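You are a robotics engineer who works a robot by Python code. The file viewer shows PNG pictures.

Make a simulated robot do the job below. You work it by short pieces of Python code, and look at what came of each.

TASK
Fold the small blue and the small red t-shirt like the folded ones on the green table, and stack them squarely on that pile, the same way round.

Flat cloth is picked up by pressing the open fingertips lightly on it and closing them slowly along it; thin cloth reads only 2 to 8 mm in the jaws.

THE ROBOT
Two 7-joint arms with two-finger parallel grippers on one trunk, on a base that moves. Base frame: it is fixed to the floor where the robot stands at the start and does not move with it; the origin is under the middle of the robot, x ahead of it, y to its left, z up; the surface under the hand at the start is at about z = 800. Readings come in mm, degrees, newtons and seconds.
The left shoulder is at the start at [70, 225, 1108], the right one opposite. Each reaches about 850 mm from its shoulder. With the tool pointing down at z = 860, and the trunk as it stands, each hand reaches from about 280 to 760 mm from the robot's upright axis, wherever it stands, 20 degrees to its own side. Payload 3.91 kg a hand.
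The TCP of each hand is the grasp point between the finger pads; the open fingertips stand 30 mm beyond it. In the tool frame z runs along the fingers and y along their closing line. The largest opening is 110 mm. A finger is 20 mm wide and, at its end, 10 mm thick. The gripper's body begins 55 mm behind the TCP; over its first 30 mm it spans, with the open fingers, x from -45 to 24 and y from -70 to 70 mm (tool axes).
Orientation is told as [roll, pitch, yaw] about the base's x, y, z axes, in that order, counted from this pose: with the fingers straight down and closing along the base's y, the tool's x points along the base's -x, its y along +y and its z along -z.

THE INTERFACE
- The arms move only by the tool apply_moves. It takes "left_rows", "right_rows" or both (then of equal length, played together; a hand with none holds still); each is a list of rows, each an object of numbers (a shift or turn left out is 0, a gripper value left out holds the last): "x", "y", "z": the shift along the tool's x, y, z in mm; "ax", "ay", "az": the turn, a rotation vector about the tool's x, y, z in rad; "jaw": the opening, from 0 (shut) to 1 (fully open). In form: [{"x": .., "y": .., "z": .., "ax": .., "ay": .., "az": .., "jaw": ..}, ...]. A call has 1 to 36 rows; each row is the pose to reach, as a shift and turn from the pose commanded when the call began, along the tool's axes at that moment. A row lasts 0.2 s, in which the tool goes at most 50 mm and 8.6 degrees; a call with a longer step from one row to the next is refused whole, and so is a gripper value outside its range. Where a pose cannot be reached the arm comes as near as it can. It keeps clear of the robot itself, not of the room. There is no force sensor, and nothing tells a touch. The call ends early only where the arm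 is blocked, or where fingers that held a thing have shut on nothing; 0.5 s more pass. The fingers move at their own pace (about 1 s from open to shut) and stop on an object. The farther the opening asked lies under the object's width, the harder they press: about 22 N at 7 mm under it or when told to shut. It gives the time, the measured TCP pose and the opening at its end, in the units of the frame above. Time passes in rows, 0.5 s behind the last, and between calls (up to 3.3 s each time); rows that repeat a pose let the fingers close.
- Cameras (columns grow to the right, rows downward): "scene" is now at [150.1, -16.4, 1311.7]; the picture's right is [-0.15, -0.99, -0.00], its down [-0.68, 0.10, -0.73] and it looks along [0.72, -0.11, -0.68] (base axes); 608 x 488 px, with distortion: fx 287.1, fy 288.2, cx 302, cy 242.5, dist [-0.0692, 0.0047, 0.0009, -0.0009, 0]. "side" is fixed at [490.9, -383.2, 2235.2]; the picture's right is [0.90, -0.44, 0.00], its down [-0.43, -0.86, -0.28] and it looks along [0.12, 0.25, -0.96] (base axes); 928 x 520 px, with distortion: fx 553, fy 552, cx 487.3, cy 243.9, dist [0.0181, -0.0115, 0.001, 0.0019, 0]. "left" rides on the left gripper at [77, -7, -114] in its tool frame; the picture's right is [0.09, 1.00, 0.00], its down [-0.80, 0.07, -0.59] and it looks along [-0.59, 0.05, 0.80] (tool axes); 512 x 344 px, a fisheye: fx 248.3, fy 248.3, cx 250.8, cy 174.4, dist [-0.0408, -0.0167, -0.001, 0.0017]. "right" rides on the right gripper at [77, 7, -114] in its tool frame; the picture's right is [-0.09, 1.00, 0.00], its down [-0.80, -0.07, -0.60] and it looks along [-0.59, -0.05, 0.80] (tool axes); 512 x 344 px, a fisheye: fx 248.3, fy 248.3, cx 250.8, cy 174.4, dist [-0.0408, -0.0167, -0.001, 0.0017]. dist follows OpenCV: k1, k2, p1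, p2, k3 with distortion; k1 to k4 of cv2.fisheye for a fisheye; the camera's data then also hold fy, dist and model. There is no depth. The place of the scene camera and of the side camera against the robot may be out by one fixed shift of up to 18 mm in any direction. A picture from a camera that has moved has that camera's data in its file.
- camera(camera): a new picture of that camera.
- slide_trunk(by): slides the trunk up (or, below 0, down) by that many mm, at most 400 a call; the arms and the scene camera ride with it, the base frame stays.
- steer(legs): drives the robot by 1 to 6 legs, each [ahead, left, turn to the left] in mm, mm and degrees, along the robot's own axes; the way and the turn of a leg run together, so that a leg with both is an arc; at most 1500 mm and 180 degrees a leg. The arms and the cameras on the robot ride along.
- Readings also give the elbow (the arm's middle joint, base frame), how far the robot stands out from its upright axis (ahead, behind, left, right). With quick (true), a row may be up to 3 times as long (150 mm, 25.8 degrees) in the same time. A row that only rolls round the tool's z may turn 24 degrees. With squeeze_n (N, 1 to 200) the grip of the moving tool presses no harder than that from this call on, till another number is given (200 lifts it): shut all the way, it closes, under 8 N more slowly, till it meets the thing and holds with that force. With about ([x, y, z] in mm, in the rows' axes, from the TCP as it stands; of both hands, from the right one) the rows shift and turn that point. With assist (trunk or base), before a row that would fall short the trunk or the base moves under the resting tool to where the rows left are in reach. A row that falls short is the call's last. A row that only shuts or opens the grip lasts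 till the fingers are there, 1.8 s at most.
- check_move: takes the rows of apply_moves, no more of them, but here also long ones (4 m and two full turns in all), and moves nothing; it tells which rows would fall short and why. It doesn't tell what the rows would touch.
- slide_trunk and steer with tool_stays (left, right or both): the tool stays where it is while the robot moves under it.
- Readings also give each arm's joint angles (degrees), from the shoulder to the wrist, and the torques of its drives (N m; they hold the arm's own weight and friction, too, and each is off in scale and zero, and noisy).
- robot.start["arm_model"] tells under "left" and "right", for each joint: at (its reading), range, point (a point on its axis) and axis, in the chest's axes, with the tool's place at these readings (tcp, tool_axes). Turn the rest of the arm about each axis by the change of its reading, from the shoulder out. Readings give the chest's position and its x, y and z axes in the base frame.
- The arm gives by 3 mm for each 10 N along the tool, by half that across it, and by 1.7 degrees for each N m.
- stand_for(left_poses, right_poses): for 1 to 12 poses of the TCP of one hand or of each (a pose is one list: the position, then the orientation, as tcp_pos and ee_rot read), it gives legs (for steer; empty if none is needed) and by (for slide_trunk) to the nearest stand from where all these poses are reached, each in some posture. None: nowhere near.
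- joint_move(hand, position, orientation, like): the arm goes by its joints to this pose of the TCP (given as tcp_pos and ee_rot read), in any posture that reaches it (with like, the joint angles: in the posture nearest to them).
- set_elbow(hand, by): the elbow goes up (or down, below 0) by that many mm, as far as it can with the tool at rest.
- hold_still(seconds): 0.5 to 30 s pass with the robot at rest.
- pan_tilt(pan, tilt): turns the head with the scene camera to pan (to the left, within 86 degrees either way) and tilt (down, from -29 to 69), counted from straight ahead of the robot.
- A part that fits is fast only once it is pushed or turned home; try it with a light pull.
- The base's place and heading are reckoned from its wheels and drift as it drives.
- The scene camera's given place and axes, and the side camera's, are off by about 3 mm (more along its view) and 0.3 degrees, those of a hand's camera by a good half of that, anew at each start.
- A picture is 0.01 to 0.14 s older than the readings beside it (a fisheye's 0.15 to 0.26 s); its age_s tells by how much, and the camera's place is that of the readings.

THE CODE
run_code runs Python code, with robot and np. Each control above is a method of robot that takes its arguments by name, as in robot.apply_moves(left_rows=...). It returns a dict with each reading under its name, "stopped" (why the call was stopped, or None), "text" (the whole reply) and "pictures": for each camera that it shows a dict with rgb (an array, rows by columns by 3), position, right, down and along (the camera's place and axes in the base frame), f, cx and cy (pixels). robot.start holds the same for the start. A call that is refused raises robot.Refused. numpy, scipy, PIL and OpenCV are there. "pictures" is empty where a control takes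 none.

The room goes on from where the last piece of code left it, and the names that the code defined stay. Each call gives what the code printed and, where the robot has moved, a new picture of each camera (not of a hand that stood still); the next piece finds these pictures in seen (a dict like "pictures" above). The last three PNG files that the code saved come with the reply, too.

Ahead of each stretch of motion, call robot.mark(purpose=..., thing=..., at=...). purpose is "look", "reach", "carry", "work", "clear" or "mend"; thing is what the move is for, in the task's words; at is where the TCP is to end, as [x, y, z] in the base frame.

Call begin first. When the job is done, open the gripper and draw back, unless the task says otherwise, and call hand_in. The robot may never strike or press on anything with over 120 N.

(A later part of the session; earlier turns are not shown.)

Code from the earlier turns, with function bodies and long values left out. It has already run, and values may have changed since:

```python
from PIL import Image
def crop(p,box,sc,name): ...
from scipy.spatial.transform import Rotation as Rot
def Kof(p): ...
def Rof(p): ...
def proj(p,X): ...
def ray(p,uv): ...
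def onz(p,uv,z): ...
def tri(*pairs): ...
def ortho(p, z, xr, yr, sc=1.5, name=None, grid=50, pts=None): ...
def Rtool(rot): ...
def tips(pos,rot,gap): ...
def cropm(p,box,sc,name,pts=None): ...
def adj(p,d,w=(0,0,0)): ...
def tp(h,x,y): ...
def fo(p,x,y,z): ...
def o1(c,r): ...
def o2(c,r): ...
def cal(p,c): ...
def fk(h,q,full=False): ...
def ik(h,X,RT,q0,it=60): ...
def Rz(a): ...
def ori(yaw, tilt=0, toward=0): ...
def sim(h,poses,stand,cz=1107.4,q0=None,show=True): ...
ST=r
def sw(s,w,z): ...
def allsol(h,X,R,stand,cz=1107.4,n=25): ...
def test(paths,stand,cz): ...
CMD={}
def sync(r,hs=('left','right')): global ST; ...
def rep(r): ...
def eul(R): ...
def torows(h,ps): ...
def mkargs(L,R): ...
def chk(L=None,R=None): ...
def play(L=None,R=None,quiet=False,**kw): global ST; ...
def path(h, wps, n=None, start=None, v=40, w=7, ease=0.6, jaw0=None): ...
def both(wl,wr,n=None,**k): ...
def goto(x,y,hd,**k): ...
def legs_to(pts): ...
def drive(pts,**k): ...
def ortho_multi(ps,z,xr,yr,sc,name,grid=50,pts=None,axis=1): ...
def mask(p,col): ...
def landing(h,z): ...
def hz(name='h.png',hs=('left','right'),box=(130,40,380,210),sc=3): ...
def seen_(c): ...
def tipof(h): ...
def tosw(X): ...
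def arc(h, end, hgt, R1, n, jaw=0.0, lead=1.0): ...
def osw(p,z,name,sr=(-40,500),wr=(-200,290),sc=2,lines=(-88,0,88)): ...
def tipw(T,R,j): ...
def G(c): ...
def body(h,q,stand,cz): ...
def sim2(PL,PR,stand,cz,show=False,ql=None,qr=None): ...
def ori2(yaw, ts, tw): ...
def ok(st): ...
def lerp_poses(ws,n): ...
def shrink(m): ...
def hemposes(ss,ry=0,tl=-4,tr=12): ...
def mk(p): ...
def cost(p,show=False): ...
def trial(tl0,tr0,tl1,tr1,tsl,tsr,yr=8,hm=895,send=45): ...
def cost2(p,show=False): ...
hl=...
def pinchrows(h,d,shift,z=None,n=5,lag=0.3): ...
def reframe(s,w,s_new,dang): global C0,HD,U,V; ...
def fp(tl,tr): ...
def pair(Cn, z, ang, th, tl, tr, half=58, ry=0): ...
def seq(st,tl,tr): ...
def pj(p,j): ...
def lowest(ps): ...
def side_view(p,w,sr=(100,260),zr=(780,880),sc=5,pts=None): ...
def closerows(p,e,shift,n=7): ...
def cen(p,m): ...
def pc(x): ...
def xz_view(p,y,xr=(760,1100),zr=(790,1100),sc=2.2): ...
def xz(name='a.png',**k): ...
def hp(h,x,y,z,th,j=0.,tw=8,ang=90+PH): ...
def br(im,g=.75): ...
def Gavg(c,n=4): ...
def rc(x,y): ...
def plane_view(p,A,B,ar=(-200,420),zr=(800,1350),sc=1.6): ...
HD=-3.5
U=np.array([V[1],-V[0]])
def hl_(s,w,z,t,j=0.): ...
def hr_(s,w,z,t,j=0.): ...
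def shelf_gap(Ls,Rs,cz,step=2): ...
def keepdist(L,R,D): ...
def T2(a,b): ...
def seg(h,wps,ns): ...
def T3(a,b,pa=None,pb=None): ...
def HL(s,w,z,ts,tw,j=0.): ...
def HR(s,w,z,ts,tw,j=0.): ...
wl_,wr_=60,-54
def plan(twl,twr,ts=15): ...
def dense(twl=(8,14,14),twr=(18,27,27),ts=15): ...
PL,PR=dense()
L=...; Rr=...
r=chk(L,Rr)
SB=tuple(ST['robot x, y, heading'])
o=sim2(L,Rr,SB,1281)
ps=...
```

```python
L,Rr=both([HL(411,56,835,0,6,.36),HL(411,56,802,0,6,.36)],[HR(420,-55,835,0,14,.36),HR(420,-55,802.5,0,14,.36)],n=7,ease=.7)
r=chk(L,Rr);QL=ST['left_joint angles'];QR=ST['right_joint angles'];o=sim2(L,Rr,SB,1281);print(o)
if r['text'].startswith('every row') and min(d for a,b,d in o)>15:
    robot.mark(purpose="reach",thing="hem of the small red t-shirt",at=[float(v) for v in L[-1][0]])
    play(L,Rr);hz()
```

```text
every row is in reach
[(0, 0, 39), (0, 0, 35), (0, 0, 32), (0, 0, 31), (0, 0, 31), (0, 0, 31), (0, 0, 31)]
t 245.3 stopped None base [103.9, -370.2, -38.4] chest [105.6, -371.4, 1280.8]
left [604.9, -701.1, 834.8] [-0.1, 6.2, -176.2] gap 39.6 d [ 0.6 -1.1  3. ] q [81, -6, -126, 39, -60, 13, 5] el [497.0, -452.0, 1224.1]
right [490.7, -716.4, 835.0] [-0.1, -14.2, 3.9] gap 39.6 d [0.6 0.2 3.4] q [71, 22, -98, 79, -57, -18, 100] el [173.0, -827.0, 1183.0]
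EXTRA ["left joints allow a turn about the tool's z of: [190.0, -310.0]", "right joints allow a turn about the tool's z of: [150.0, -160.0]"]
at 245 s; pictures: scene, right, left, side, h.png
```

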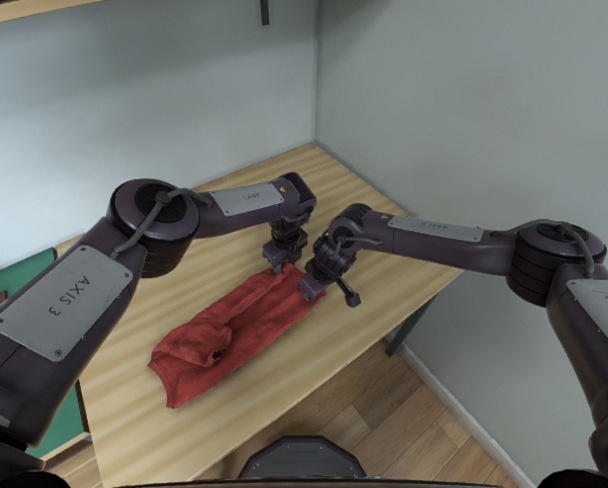

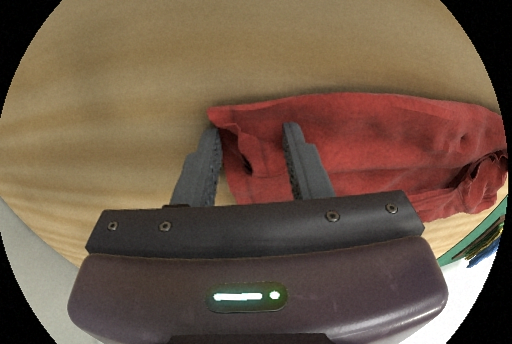

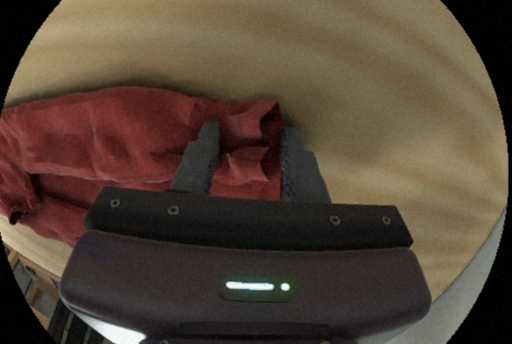

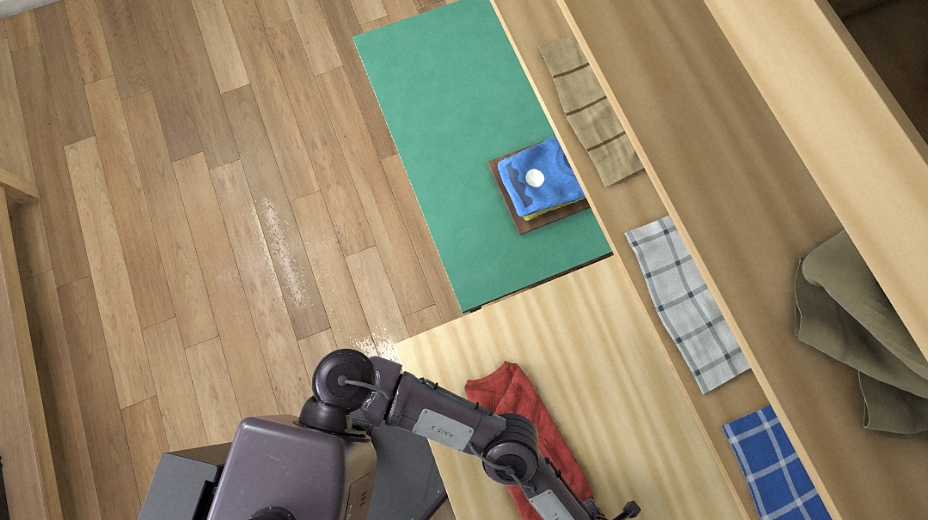

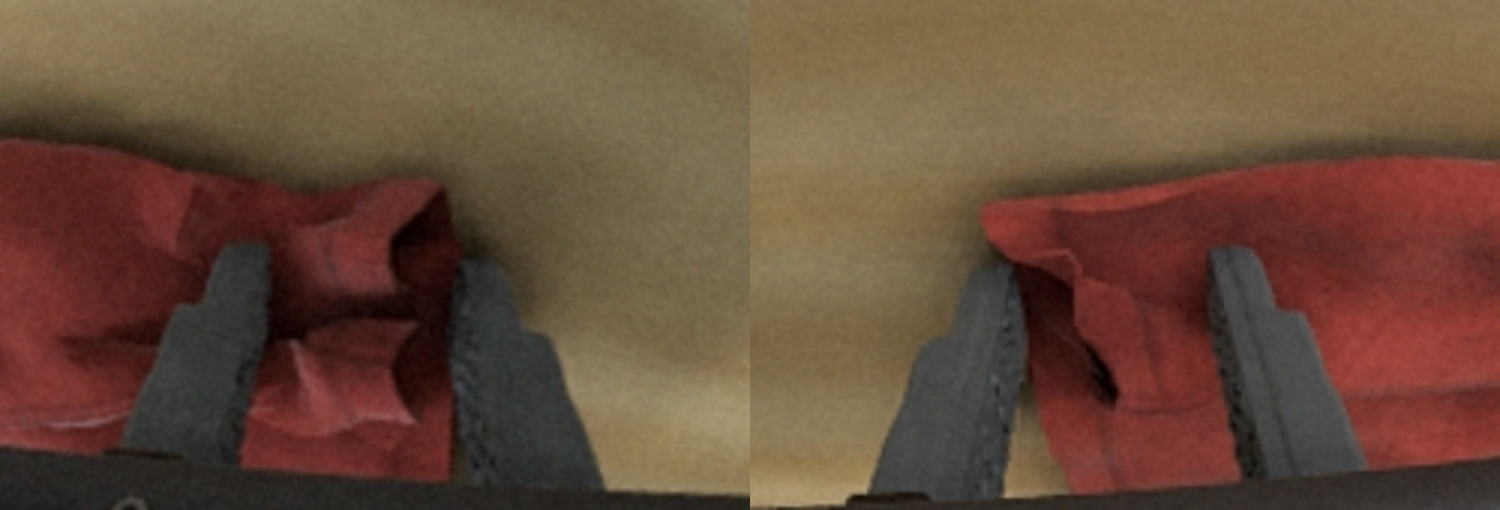

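```python
pL=HL(410.5,56,800.5,-4,6,.36);pR=HR(419.5,-55,801,-4,14,.36)
e=np.r_[-U,0]
L=[pL]+closerows(pL,e,16,n=6);Rr=[pR]+closerows(pR,e,16,n=6)
play(L,Rr);hz()
print(tosw(tipof('left')),tosw(tipof('right')))
```

```text
t 247.9 stopped None base [103.9, -370.2, -38.4] chest [105.7, -372.1, 1282.2]
left [604.0, -689.6, 833.9] [-3.8, 6.1, -176.8] gap 8.2 d [ 0.6 -4.   3.6] q [80, -8, -126, 36, -64, 15, 3] el [489.0, -458.0, 1221.0]
right [491.0, -703.1, 834.9] [3.8, -14.3, 2.8] gap 5.6 d [ 1.9 -0.9  4.9] q [70, 21, -98, 79, -56, -15, 100] el [173.0, -826.0, 1182.0]
EXTRA ["left joints allow a turn about the tool's z of: [190.0, -320.0]", "right joints allow a turn about the tool's z of: [150.0, -160.0]"]
[394.5  56. ] [403.5 -55. ]
at 248 s; pictures: scene, right, left, side, h.png
```

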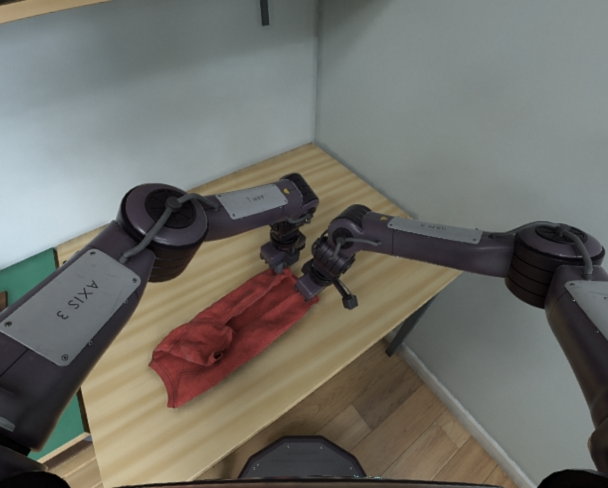

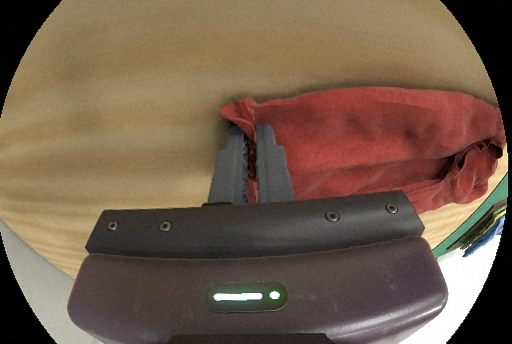

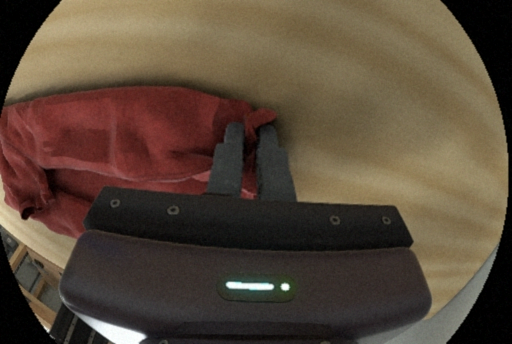

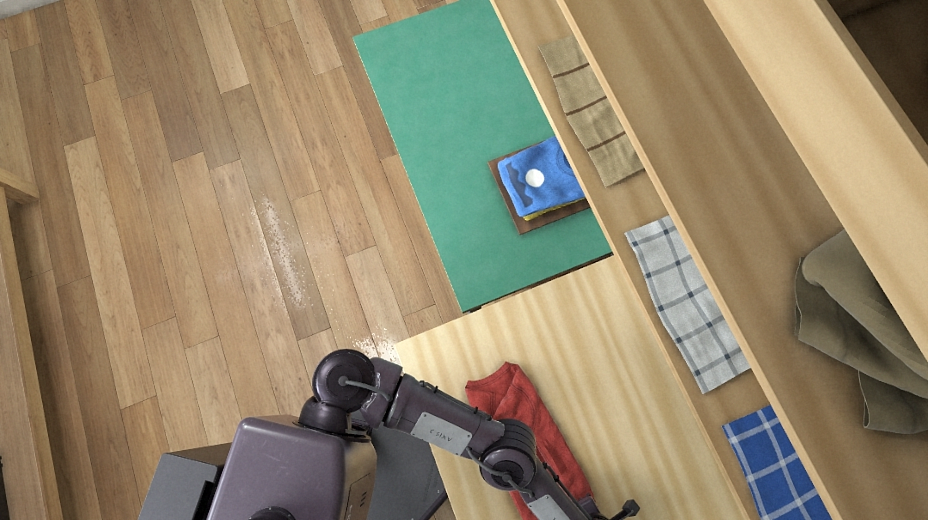

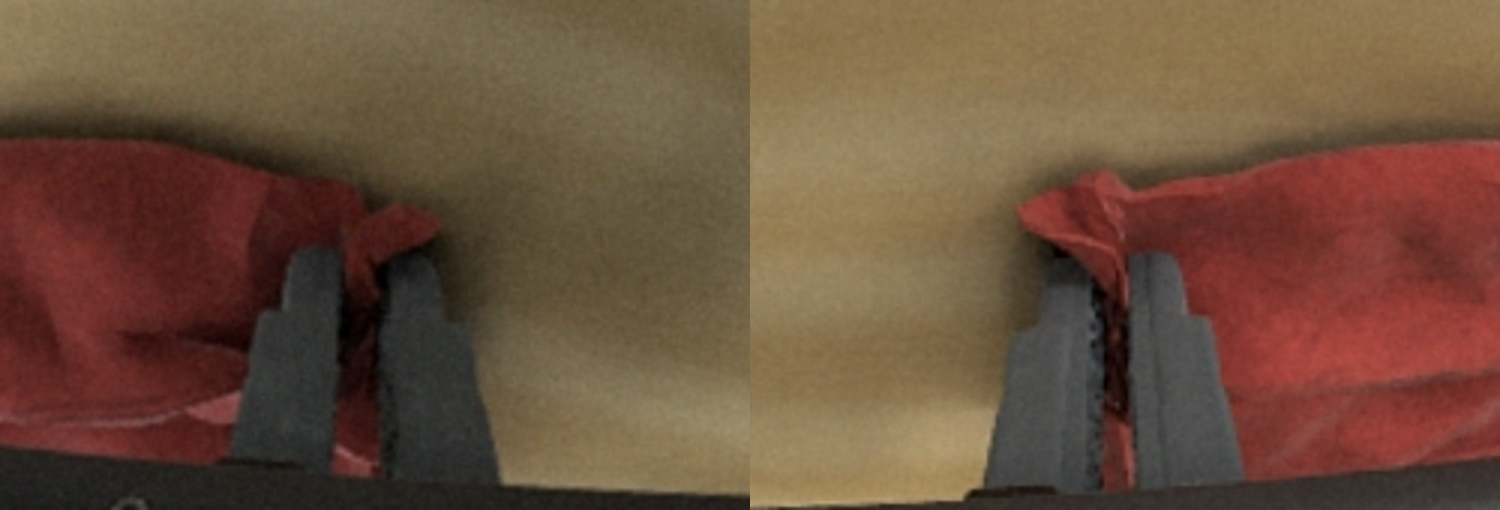

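```python
wa,wb=56,-55
A_l=[HL(382,wa,850,0,9),HL(330,wa,900,4,13),HL(265,wa,918,6,14)]
A_r=[HR(388,wb,850,0,18),HR(334,wb,900,3,24),HR(268,wb,918,5,26)]
B_l=[HL(200,wa,922,8,14),HL(140,wa,906,11,14),HL(90,wa,878,15,14),HL(60,wa,848,18,14),HL(52,wa,832,18,14)]
B_r=[HR(202,wb,922,6,26),HR(142,wb,906,7,26),HR(92,wb,878,9,26),HR(62,wb,848,10,26),HR(54,wb,830,10,26)]
L,Rr=both(A_l+B_l,A_r+B_r,n=24,ease=.4)
r=chk(L,Rr)
QL=ST['left_joint angles'];QR=ST['right_joint angles'];o=sim2(L,Rr,SB,1281);print(o)
```

```text
right hand would fall short: row 19, 20, 21, 22, 23, 24 (row 19: the arm would meet the robot's body; short by 8.0 mm and 0.0 degrees; no clear posture reaches the last pose from here; it does with the base 71.0 mm ahead and 71.0 to the left; it does with the tool turned by [13.0, 2.0, 6.0] degrees about the base axes; with assist the robot looks for a place from which the rows are in reach)
[(0, 0, 32), (0, 0, 33), (0, 0, 34), (0, 0, 35), (0, 0, 36), (0, 0, 38), (0, 0, 39), (0, 0, 39), (0, 0, 39), (0, 0, 40), (0, 0, 40), (0, 0, 40), (0, 0, 40), (0, 0, 40), (0, 0, 40), (0, 0, 40), (0, 0, 40), (0, 0, 40), (0, 0, 40), (0, 0, 36), (0, 0, 35), (0, 0, 42), (0, 0, 42), (0, 0, 42)]
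at 248 s; pictures: scene, side
```

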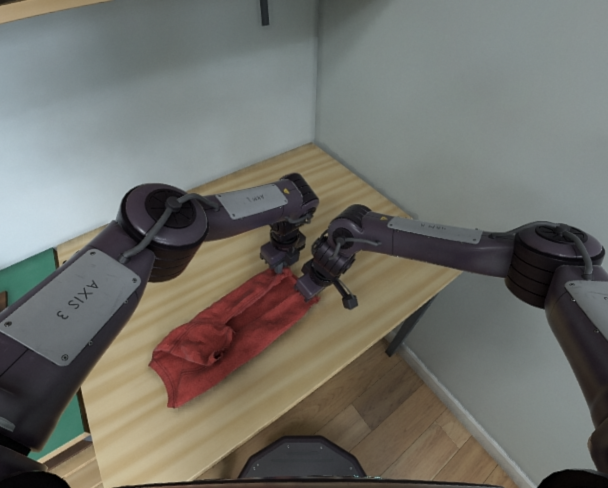

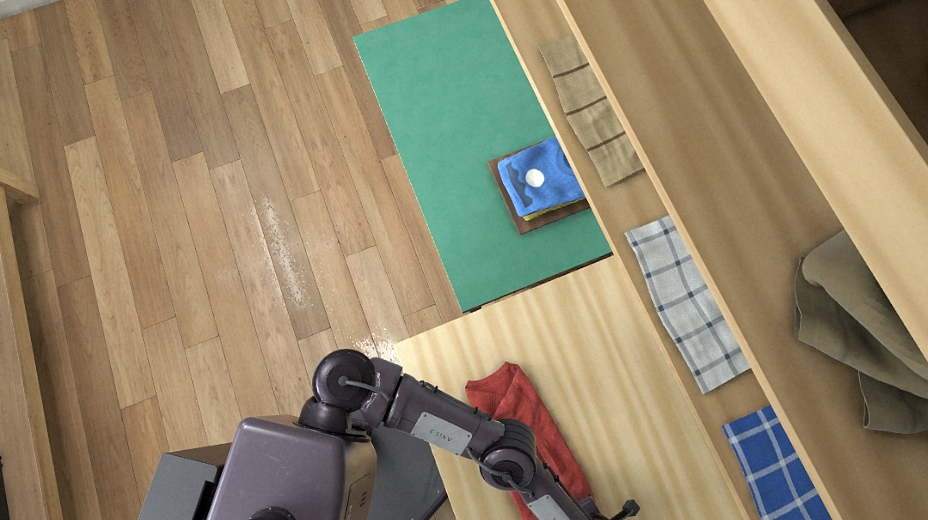

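```python
def trial(twl,twr,tsl,tsr,send=5):
    A_l=[HL(382,wa,850,0,8),HL(330,wa,900,4,(8+twl)/2),HL(265,wa,918,6,twl)]
    A_r=[HR(388,wb,850,0,17),HR(334,wb,900,tsr/4,(17+twr)/2),HR(268,wb,918,tsr/2,twr)]
    B_l=[HL(200,wa,922,8,twl),HL(140,wa,906,tsl*.7,twl),HL(90,wa,878,tsl,twl),HL(60,wa,848,tsl,twl),HL(52,wa,832,tsl,twl),HL(send,wa,832,tsl,twl)]
    B_r=[HR(202,wb,922,tsr*.7,twr),HR(142,wb,906,tsr,twr),HR(92,wb,878,tsr,twr),HR(62,wb,848,tsr,twr),HR(54,wb,830,tsr,twr),HR(send,wb,830,tsr,twr)]
    L,Rr=both(A_l+B_l,A_r+B_r,n=24,ease=0)
    t=robot.check_move(**mkargs(L,Rr))['text']
    import re
    m=re.search(r'row (\d+)',t);k=int(m.group(1))-1 if m else None
    print((twl,twr,tsl,tsr),None if k is None else tosw(Rr[k][0]+30*Rr[k][1][:,2]),t[:330])
for a in[(0,12,15,5),(-8,5,15,5),(0,12,15,-5),(0,12,15,-15),(14,26,15,-10),(-8,5,15,-10)]: trial(*a)
```

```text
(0, 12, 15, 5) [119.6 -55. ] right hand would fall short: row 17, 18, 19, 20, 21, 22, 23, 24 (row 17: the arm would meet the robot's body; short by 9.0 mm and 0.0 degrees; no clear posture reaches the last pose from here; it does with the base 141.0 mm ahead and 141.0 to the left; it does with the tool turned by [29.0, 3.0, 6.0] degrees about the base axes;
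(-8, 5, 15, 5) [138.4 -55. ] right hand would fall short: row 16, 17, 18, 19, 20, 21, 22, 23, 24 (row 16: the arm would meet the robot's body; short by 10.0 mm and 0.0 degrees; no clear posture reaches the last pose from here; it does with the base 141.0 mm ahead and 141.0 to the left; it does with the tool turned by [22.0, -20.0, 4.0] degrees about the bas
(0, 12, 15, -5) [ 69.5 -55. ] right hand would fall short: row 20, 21, 22, 23, 24 (row 20: the arm would meet the robot's body; short by 8.0 mm and 0.0 degrees; no clear posture reaches the last pose from here; it does with the base 0.0 mm ahead and 100.0 to the left; it does with the tool turned by [11.0, -10.0, 1.0] degrees about the base axes; with assist
(0, 12, 15, -15) [  5. -55.] right hand would fall short: row 24 (row 24: the arm would meet the robot's body; short by 21.0 mm and 0.0 degrees; the last pose is in reach with the trunk moved by -500.0 mm; with assist the robot looks for a place from which the rows are in reach)
(14, 26, 15, -10) None every row is in reach
(-8, 5, 15, -10) [ 69.3 -55. ] right hand would fall short: row 20, 21, 22, 23, 24 (row 20: the arm would meet the robot's body; short by 6.0 mm and 0.0 degrees; no clear posture reaches the last pose from here; it does with the base 0.0 mm ahead and 100.0 to the left; it does with the tool turned by [11.0, -10.0, -1.0] degrees about the base axes; with assis
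at 248 s; pictures: scene, side
```

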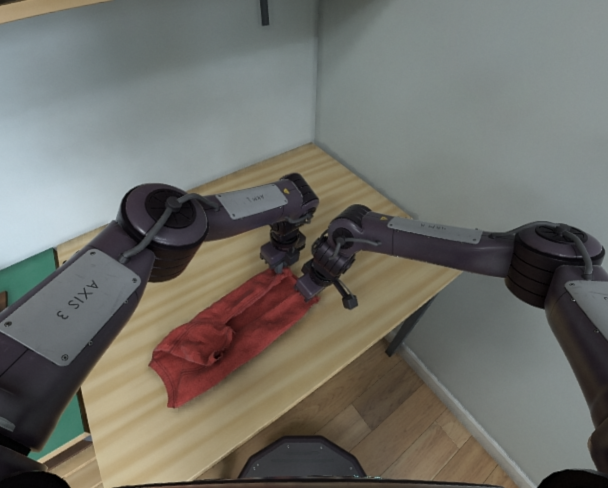

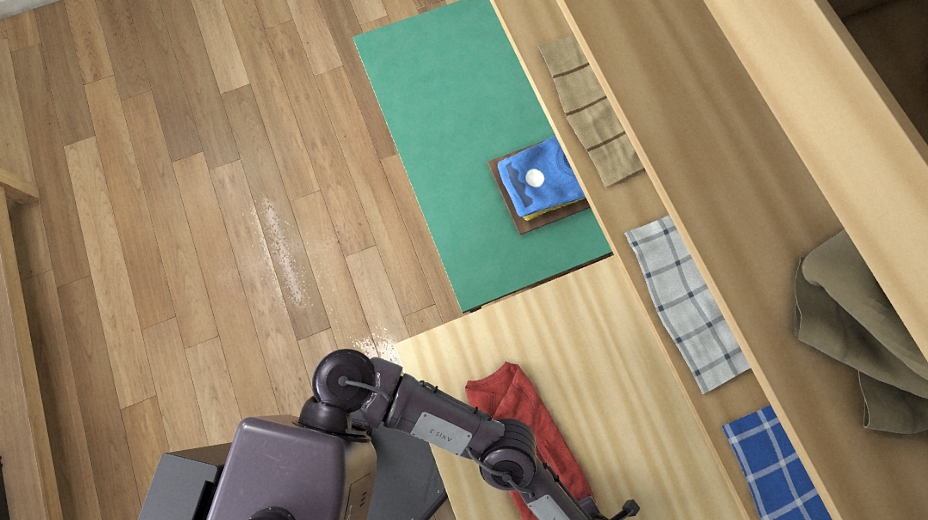

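```python
for a in[(20,34,18,0),(20,34,18,6),(24,40,18,6),(24,40,18,12),(14,28,18,-3)]: trial(*a,send=10)
```

```text
(20, 34, 18, 0) [ 10. -55.] right hand would fall short: row 24 (row 24: the arm would meet the robot's body; short by 22.0 mm and 0.0 degrees; no clear posture reaches the last pose from here; it does with the base 71.0 mm ahead and 71.0 to the left; it does with the tool turned by [12.0, 1.0, 8.0] degrees about the base axes; with assist the robot looks 
(20, 34, 18, 6) [ 35. -55.] right hand would fall short: row 23, 24 (row 23: the arm would meet the robot's body; short by 9.0 mm and 0.0 degrees; no clear posture reaches the last pose from here; it does with the base 71.0 mm ahead and 71.0 to the left; it does with the tool turned by [12.0, 2.0, 8.0] degrees about the base axes; with assist the robot loo
(24, 40, 18, 6) [ 10. -55.] right hand would fall short: row 24 (row 24: the arm would meet the robot's body; short by 12.0 mm and 0.0 degrees; no clear posture reaches the last pose from here; it does with the base 71.0 mm ahead and 71.0 to the left; it does with the tool turned by [11.0, 2.0, 10.0] degrees about the base axes; with assist the robot looks
(24, 40, 18, 12) [ 10. -55.] right hand would fall short: row 24 (row 24: the arm would meet the robot's body; short by 23.0 mm and 0.0 degrees; no clear posture reaches the last pose from here; it does with the base 0.0 mm ahead and 100.0 to the left; it does with the tool turned by [11.0, 3.0, 9.0] degrees about the base axes; with assist the robot looks 
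(14, 28, 18, -3) [ 10. -55.] right hand would fall short: row 24 (row 24: the arm would meet the robot's body; short by 27.0 mm and 0.0 degrees; no clear posture reaches the last pose from here; it does with the base 71.0 mm ahead and 71.0 to the left; it does with the tool turned by [13.0, 1.0, 7.0] degrees about the base axes; with assist the robot looks
at 248 s; pictures: scene, side
```

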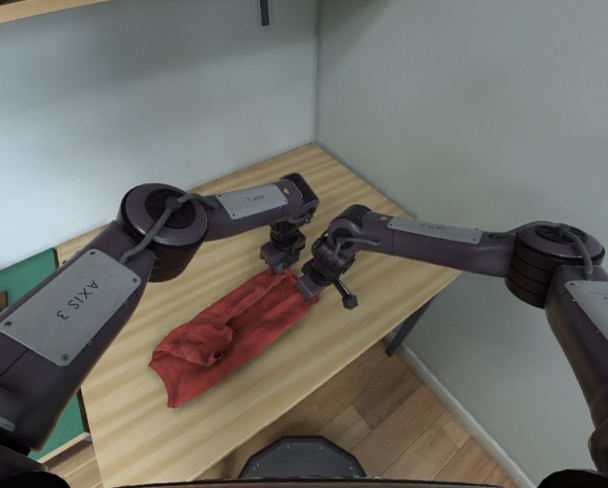

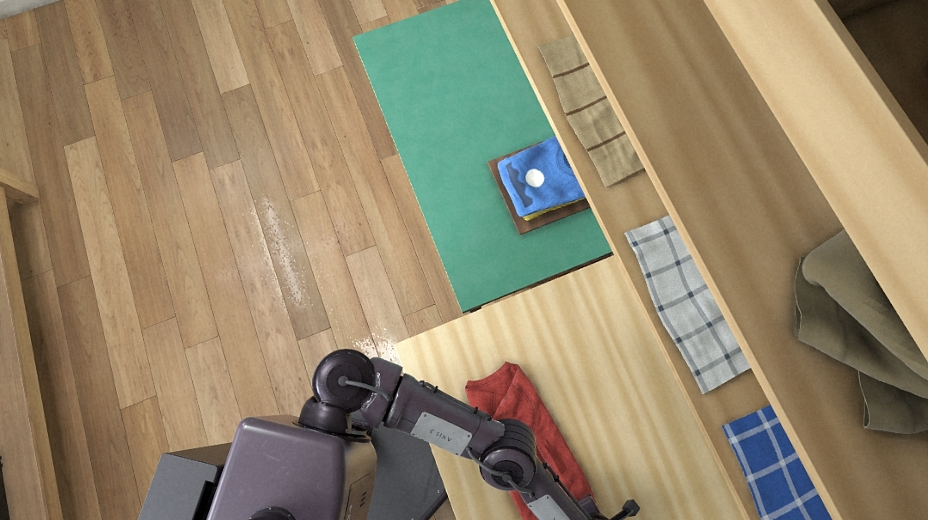

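```python
def rpy(R):
    M=R@Rtool([0,0,0]).T
    return list(Rot.from_matrix(M).as_euler('xyz',degrees=True))
print(rpy(CMD['left'][1]),ST['left_ee_rot'])
def pl_(ps): return [[float(v) for v in list(p[0])+rpy(p[1])] for p in ps]
for send in(5,-30):
    Lp=[HL(200,wa,922,8,14),HL(90,wa,878,15,14),HL(52,wa,832,20,14),HL(send,wa,832,20,14)]
    Rp=[HR(202,wb,922,6,28),HR(92,wb,878,12,28),HR(54,wb,830,15,28),HR(send,wb,830,15,28)]
    r=robot.stand_for(left_poses=pl_(Lp),right_poses=pl_(Rp));print(r['text'][:400])
```

```text
[np.float64(-4.021961007144402), np.float64(5.985330837012114), np.float64(-176.62006798743266)] [-3.8, 6.1, -176.8]
legs: [[-150.0, 75.0, 0.0]]
by: 0.0
legs: [[-150.0, 75.0, 0.0]]
by: 0.0
at 248 s; pictures: scene, side
```

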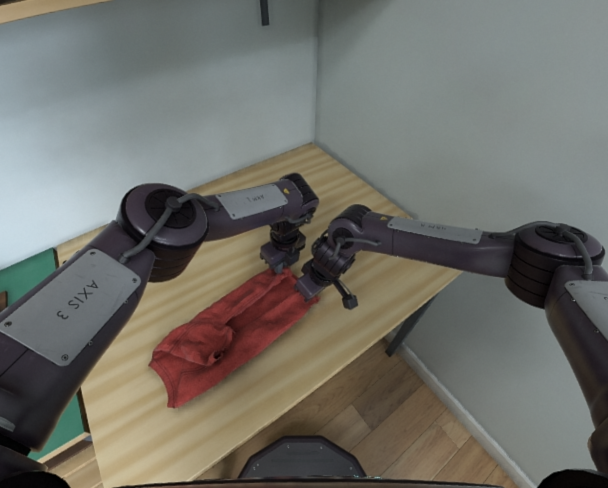

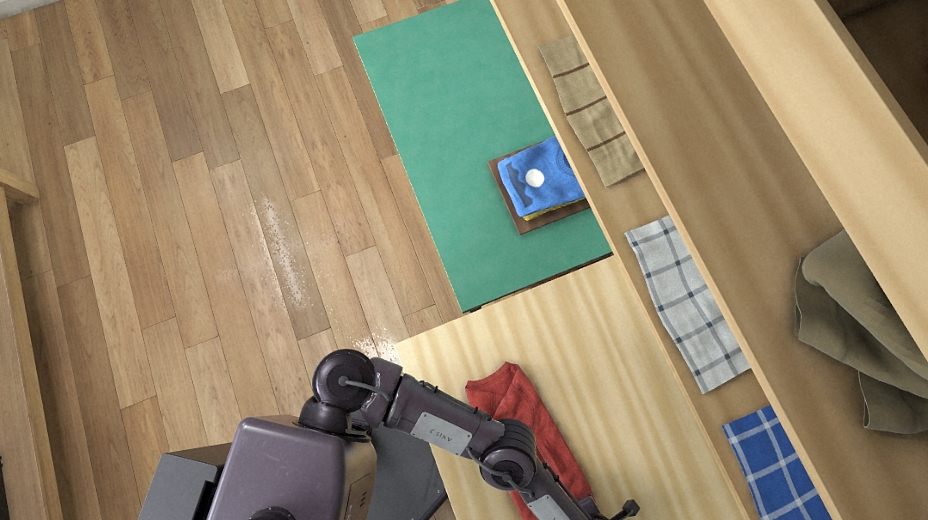

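```python
def fe(s,z,th=-43,tl=4,tr=15): return pair(sw(s,0,0)[:2],z,HD,th,tl,tr,56)
PP=[fe(235,880),fe(215,832),fe(185,831),fe(170,900,-35),fe(130,1030,-10)]
PL=[a for a,b in PP];PR=[b for a,b in PP]
res=[]
for w_ in(-400,-440,-480):
  for s_ in(50,100,150,200,250):
    for hd in(-42,-30,-20,-10):
        c=sw(s_,w_,0)
        if ok(c)<320: continue
        o=sim2(PL,PR,(c[0],c[1],HD+hd),1281)
        res.append((sum(a+b for a,b,d in o),min(d for a,b,d in o),w_,s_,hd,o))
res.sort(key=lambda r:r[0]-min(r[1],30))
for r in res[:25]:print(r)
print(sim2(PL,PR,SB,1281,show=True))
```

```text
(0, 20, -400, 150, -42, [(0, 0, 20), (0, 0, 28), (0, 0, 32), (0, 0, 26), (0, 0, 36)])
(1, 21, -440, 150, -42, [(0, 0, 21), (0, 0, 29), (0, 0, 33), (0, 0, 29), (0, 1, 41)])
(0, 15, -440, 200, -30, [(0, 0, 15), (0, 0, 25), (0, 0, 30), (0, 0, 20), (0, 0, 35)])
(6, 10, -400, 100, -42, [(6, 0, 10), (0, 0, 20), (0, 0, 26), (0, 0, 23), (0, 0, 35)])
(16, 13, -400, 200, -30, [(0, 0, 15), (0, 0, 26), (0, 0, 30), (0, 0, 18), (0, 16, 13)])
(16, 11, -440, 250, -20, [(0, 0, 12), (0, 0, 24), (0, 0, 30), (0, 0, 16), (0, 16, 11)])
(20, 15, -480, 200, -30, [(15, 0, 15), (5, 0, 24), (0, 0, 30), (0, 0, 24), (0, 0, 36)])
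(20, 10, -400, 150, -30, [(8, 0, 10), (3, 0, 17), (0, 0, 23), (0, 0, 15), (0, 9, 15)])
(22, 12, -480, 250, -20, [(15, 0, 12), (7, 0, 23), (0, 0, 29), (0, 0, 19), (0, 0, 25)])
(38, 19, -400, 250, -30, [(0, 0, 19), (0, 0, 31), (0, 0, 36), (0, 0, 23), (0, 38, 23)])
(42, 21, -440, 250, -30, [(0, 0, 21), (0, 0, 33), (0, 0, 38), (0, 0, 26), (0, 42, 37)])
(31, 9, -440, 100, -42, [(21, 0, 9), (10, 0, 17), (0, 0, 24), (0, 0, 25), (0, 0, 38)])
(44, 18, -480, 150, -42, [(12, 0, 18), (0, 0, 27), (0, 0, 34), (0, 0, 32), (0, 32, 50)])
(42, 9, -440, 150, -30, [(24, 0, 9), (17, 0, 17), (1, 0, 21), (0, 0, 17), (0, 0, 31)])
(64, 23, -480, 250, -30, [(0, 0, 23), (0, 0, 34), (0, 0, 39), (0, 0, 30), (0, 64, 48)])
(61, 7, -440, 200, -20, [(23, 0, 7), (18, 0, 17), (3, 0, 21), (0, 0, 11), (0, 17, 8)])
(83, 25, -400, 200, -42, [(0, 0, 25), (0, 0, 34), (0, 0, 39), (0, 0, 30), (41, 42, 26)])
(65, 6, -480, 100, -42, [(35, 0, 6), (23, 0, 15), (7, 0, 22), (0, 0, 27), (0, 0, 40)])
(52, -10, -400, 250, -20, [(0, 0, 12), (0, 0, 25), (0, 0, 30), (0, 0, 14), (0, 52, -10)])
(61, -11, -400, 200, -20, [(6, 0, 6), (4, 0, 17), (0, 0, 22), (0, 0, 8), (0, 51, -11)])
(99, 27, -440, 200, -42, [(0, 0, 27), (0, 0, 36), (0, 0, 40), (0, 0, 34), (42, 57, 46)])
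(86, 6, -480, 150, -30, [(40, 0, 6), (31, 0, 16), (15, 0, 20), (0, 0, 19), (0, 0, 33)])
(84, 1, -400, 100, -30, [(38, 0, 1), (32, 0, 11), (14, 0, 15), (0, 0, 12), (0, 0, 22)])
(114, 28, -480, 200, -42, [(0, 0, 28), (0, 0, 37), (0, 0, 42), (0, 0, 37), (35, 79, 68)])
(110, 0, -440, 50, -42, [(50, 0, 0), (39, 0, 7), (21, 0, 13), (0, 0, 21), (0, 0, 35)])
[  93.   -9. -147.   57.  -84.   37.    2.] [ 60.  23. -84.  85. -55.  11. 109.] (45, 0, 0) ymin -876.0
[  84.   -8. -147.   50.  -84.   33.    1.] [ 55.  19. -85.  79. -52.   8. 104.] (35, 0, 8) ymin -856.0
[  85.   -6. -147.   54.  -84.   32.    2.] [ 53.  17. -84.  81. -51.   4. 105.] (17, 0, 14) ymin -845.0
[ 101.    6. -140.   78.  -81.   28.   10.] [ 60.  16. -83.  93. -59.  -6. 119.] (0, 0, 21) ymin -855.0
[ 129.   43. -131.  116.  -78.   18.   15.] [ 99.  -5. -92. 101. -70.  -1. 156.] (0, 0, 34) ymin -792.0
[(45, 0, 0), (35, 0, 8), (17, 0, 14), (0, 0, 21), (0, 0, 34)]
at 248 s; pictures: none, as the robot has not moved
```

```python
A_l=[HL(382,wa,850,0,8),HL(330,wa,900,4,10),HL(265,wa,918,7,10)]
A_r=[HR(388,wb,850,0,17),HR(334,wb,900,2,22),HR(268,wb,918,3,26)]
B_l=[HL(200,wa,922,10,10),HL(140,wa,906,14,10),HL(90,wa,878,18,10),HL(60,wa,848,20,10),HL(52,wa,834,20,10)]
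B_r=[HR(202,wb,922,4,29),HR(142,wb,906,4,32),HR(92,wb,878,4,33),HR(62,wb,848,4,33),HR(54,wb,832,4,33)]
L,Rr=both(A_l+B_l+[HL(8,wa,834,20,10),HL(0,wa,890,10,10)],A_r+B_r+[HR(8,wb,830,-10,31),HR(5,wb,890,-14,28)],n=30,ease=0)
r=chk(L,Rr)
```

```text
every row is in reach
at 248 s; pictures: scene, side
```

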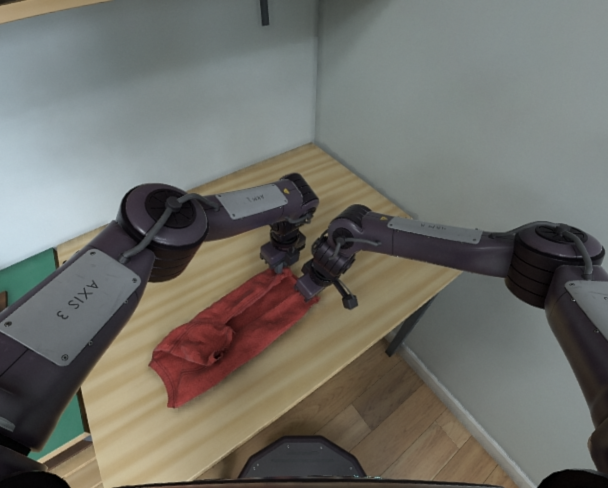

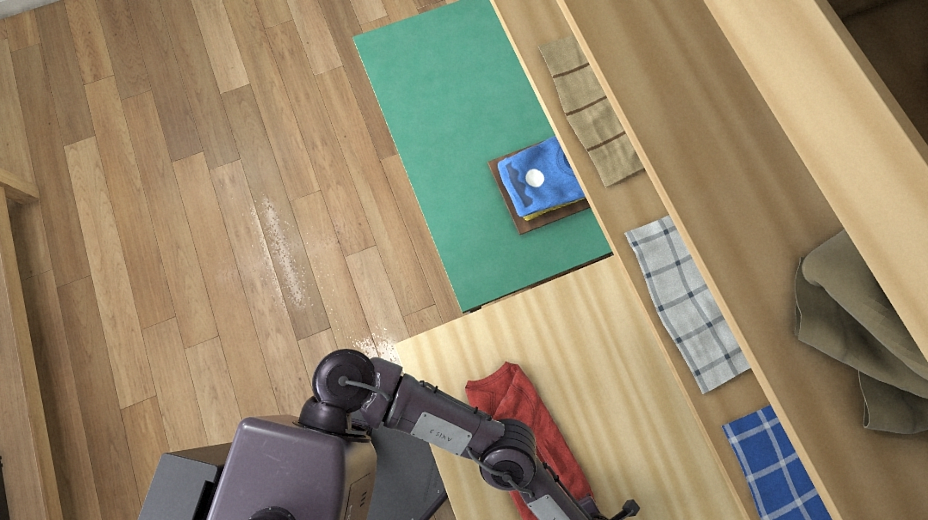

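```python
L,Rr=both(A_l,A_r,n=10,ease=.5)
robot.mark(purpose="work",thing="fold the hem of the small red t-shirt up to the collar",at=[float(v) for v in HL(52,wa,834,20,10)[0]])
play(L,Rr)
ps=Gavg('scene',3);cropm(ps,(130,230,370,430),4,'a.png')
hz(box=(60,0,460,230),sc=2)
```

```text
t 251.0 stopped None base [103.9, -370.2, -38.3] chest [108.0, -370.6, 1281.8]
left [592.0, -550.8, 947.4] [6.9, 10.1, -175.0] gap 7.3 d [-0.3  0.1  0.1] q [100, 36, -117, 104, -64, -9, 19] el [594.0, -263.0, 1318.0]
right [474.3, -563.8, 945.2] [-3.3, -26.0, 5.1] gap 3.3 d [0.3 0.1 0.3] q [75, 15, -93, 107, -69, -37, 131] el [208.0, -809.0, 1205.0]
EXTRA ["left joints allow a turn about the tool's z of: [200.0, -160.0]", "right joints allow a turn about the tool's z of: [50.0, -280.0]"]
at 251 s; pictures: scene, right, left, side, a.png, h.png
```

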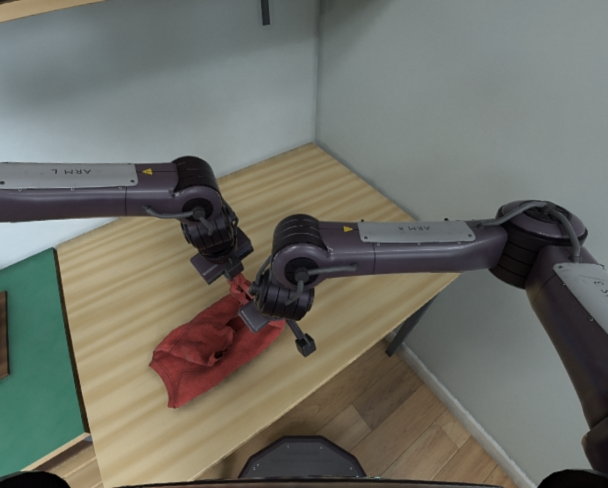

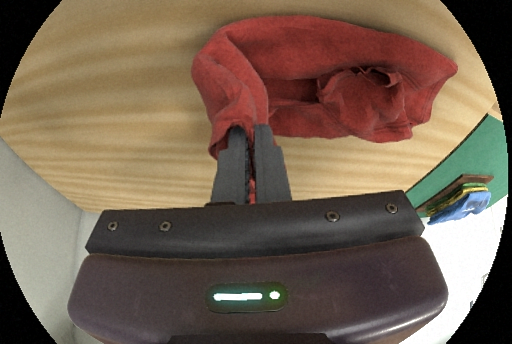

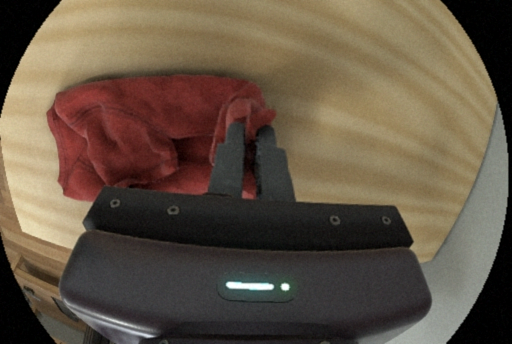

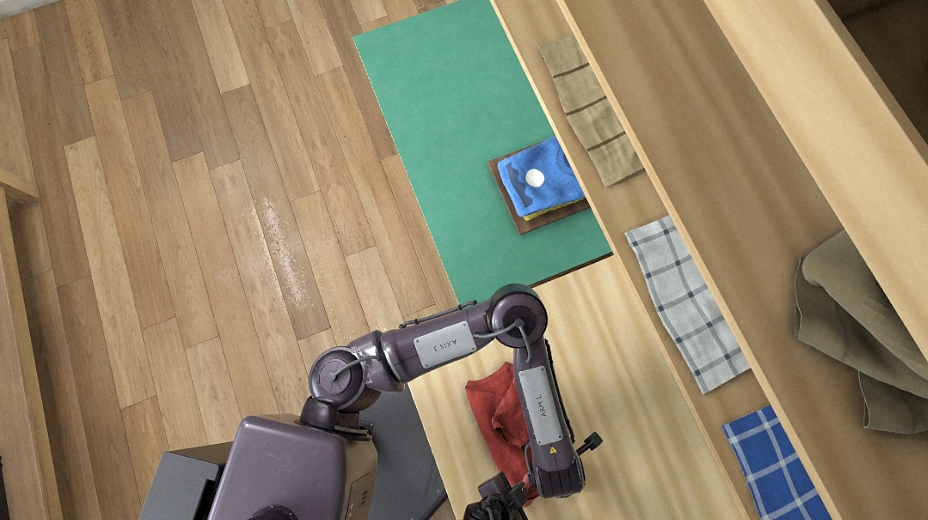

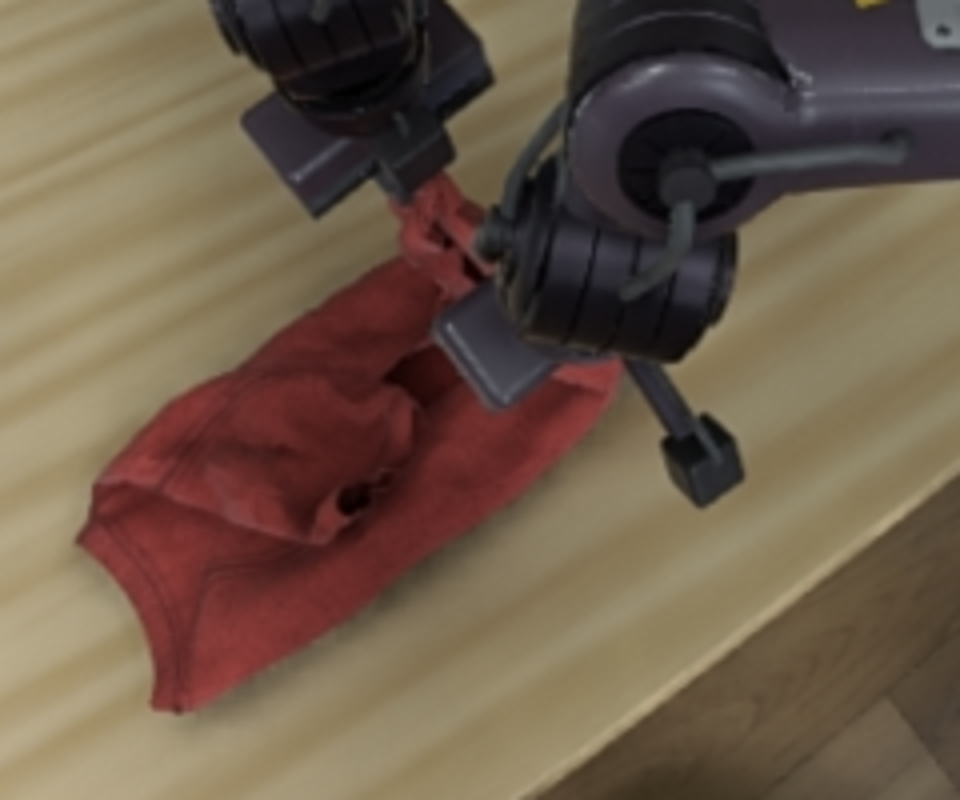

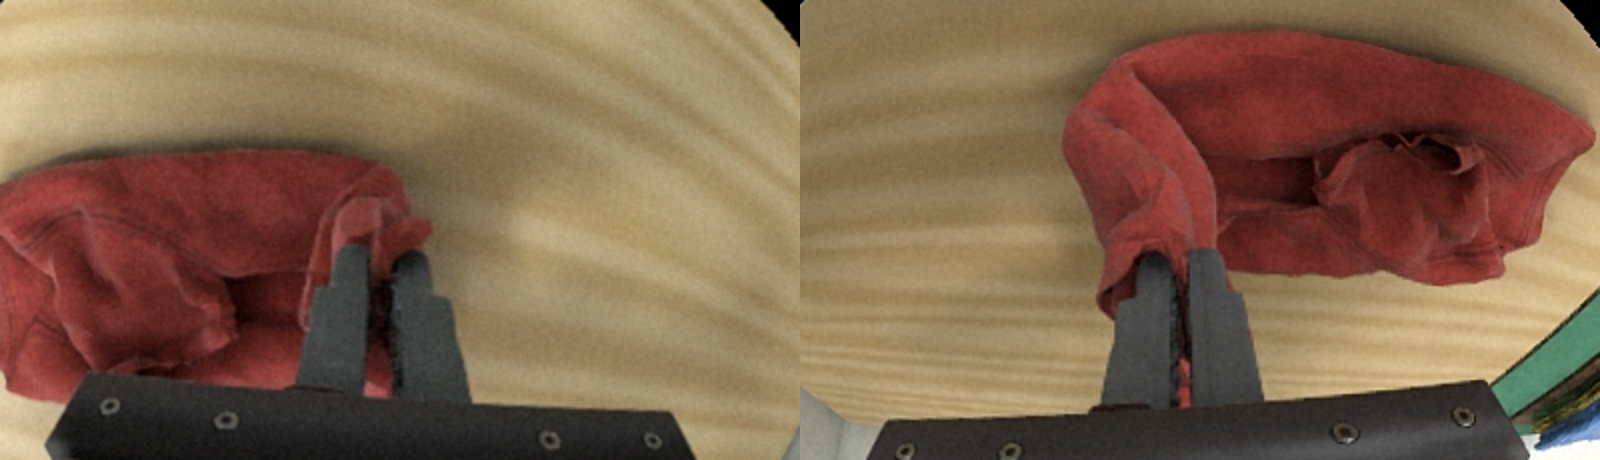

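```python
pr=Gavg('right',5);pl=Gavg('left',5);pd=Gavg('side',5)
cropm(pr,(170,0,330,215),5,'h.png');cropm(pl,(170,60,330,215),5,'a.png');cropm(pd,(455,420,575,520),8,'d.png')
```

```text
at 251 s; pictures: h.png, a.png, d.png
```

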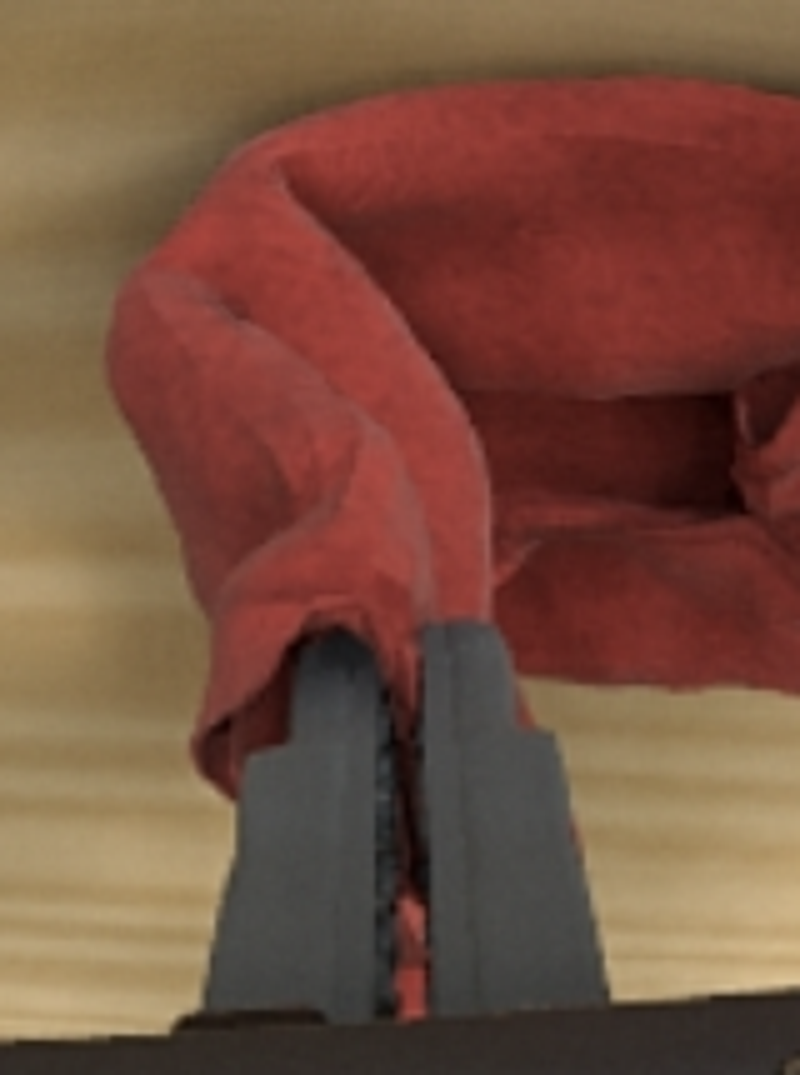

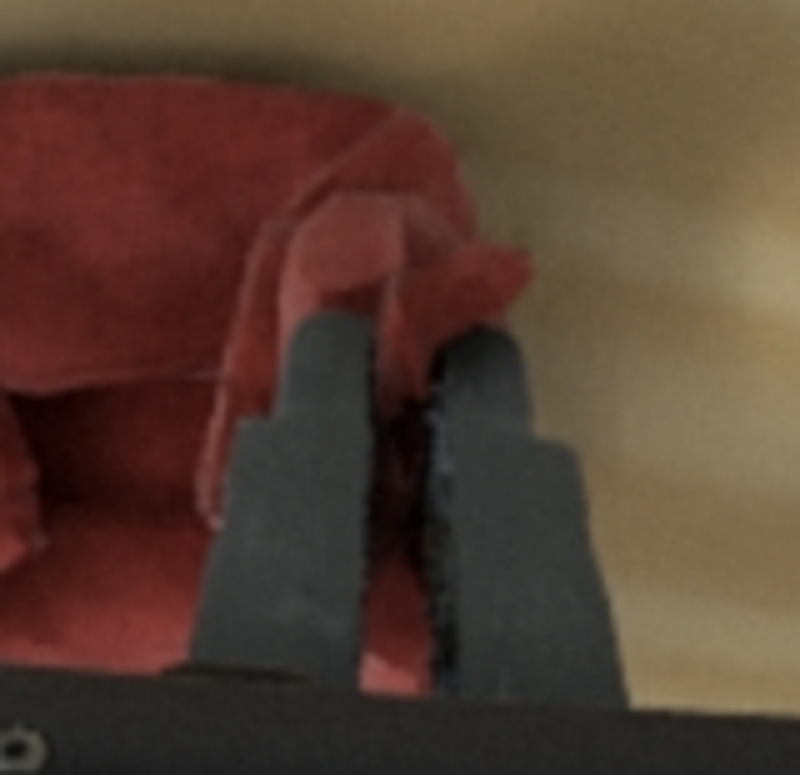

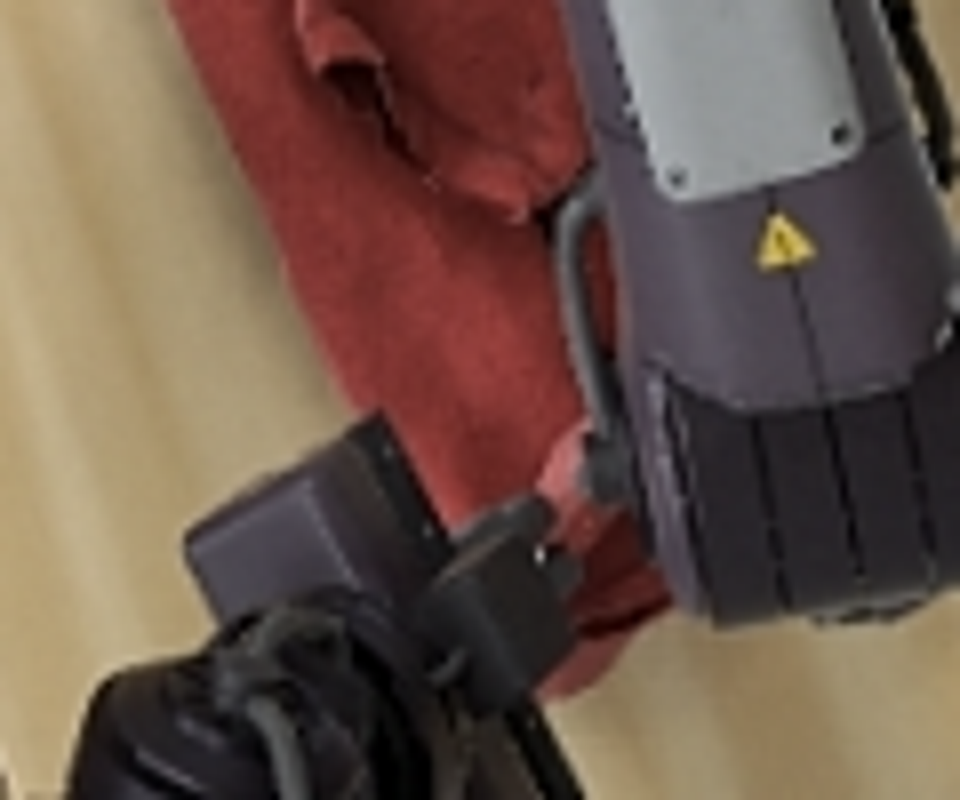

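```python
wb=-66
B_l=[HL(200,wa,922,10,10),HL(140,wa,906,14,10),HL(90,wa+2,878,18,10),HL(62,wa+2,850,20,10),HL(55,wa+2,836,20,10)]
B_r=[HR(200,-60,922,4,29),HR(138,-64,906,4,32),HR(86,wb,876,4,33),HR(57,wb,846,4,33),HR(50,wb,830,4,33)]
L,Rr=both(B_l,B_r,n=13,ease=.5)
r=chk(L,Rr)
if r['text'].startswith('every row'):
    play(L,Rr)
    pl=Gavg('left',3);ps=Gavg('scene',3);pr=Gavg('right',3);pd=Gavg('side',3)
    Image.fromarray(np.concatenate([np.concatenate([np.array(osw(q,812,None,sr=(-40,280),wr=(-130,130),sc=2,lines=(-86,0,86))) for q in qq],1) for qq in((ps,pd),(pl,pr))],0)).save('b.png')
    hz(box=(60,0,460,230),sc=2)
```

```text
every row is in reach
t 254.8 stopped None base [103.9, -370.2, -38.4] chest [107.5, -367.4, 1281.7]
left [579.9, -335.8, 863.9] [20.1, 9.5, -172.8] gap 7.3 d [-0.1 -1.1  0.1] q [92, 90, -134, 124, -30, -23, -28] el [495.0, -9.0, 1269.0]
right [445.0, -346.3, 855.4] [-4.9, -33.1, 6.4] gap 3.3 d [-0.4  0.7  0.3] q [53, -15, -106, 88, -58, -65, 133] el [256.0, -650.0, 1108.0]
EXTRA ["left joints allow a turn about the tool's z of: [140.0, -200.0]", "right joints allow a turn about the tool's z of: [160.0, 0.0]"]
at 255 s; pictures: scene, right, left, side, b.png, h.png
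```

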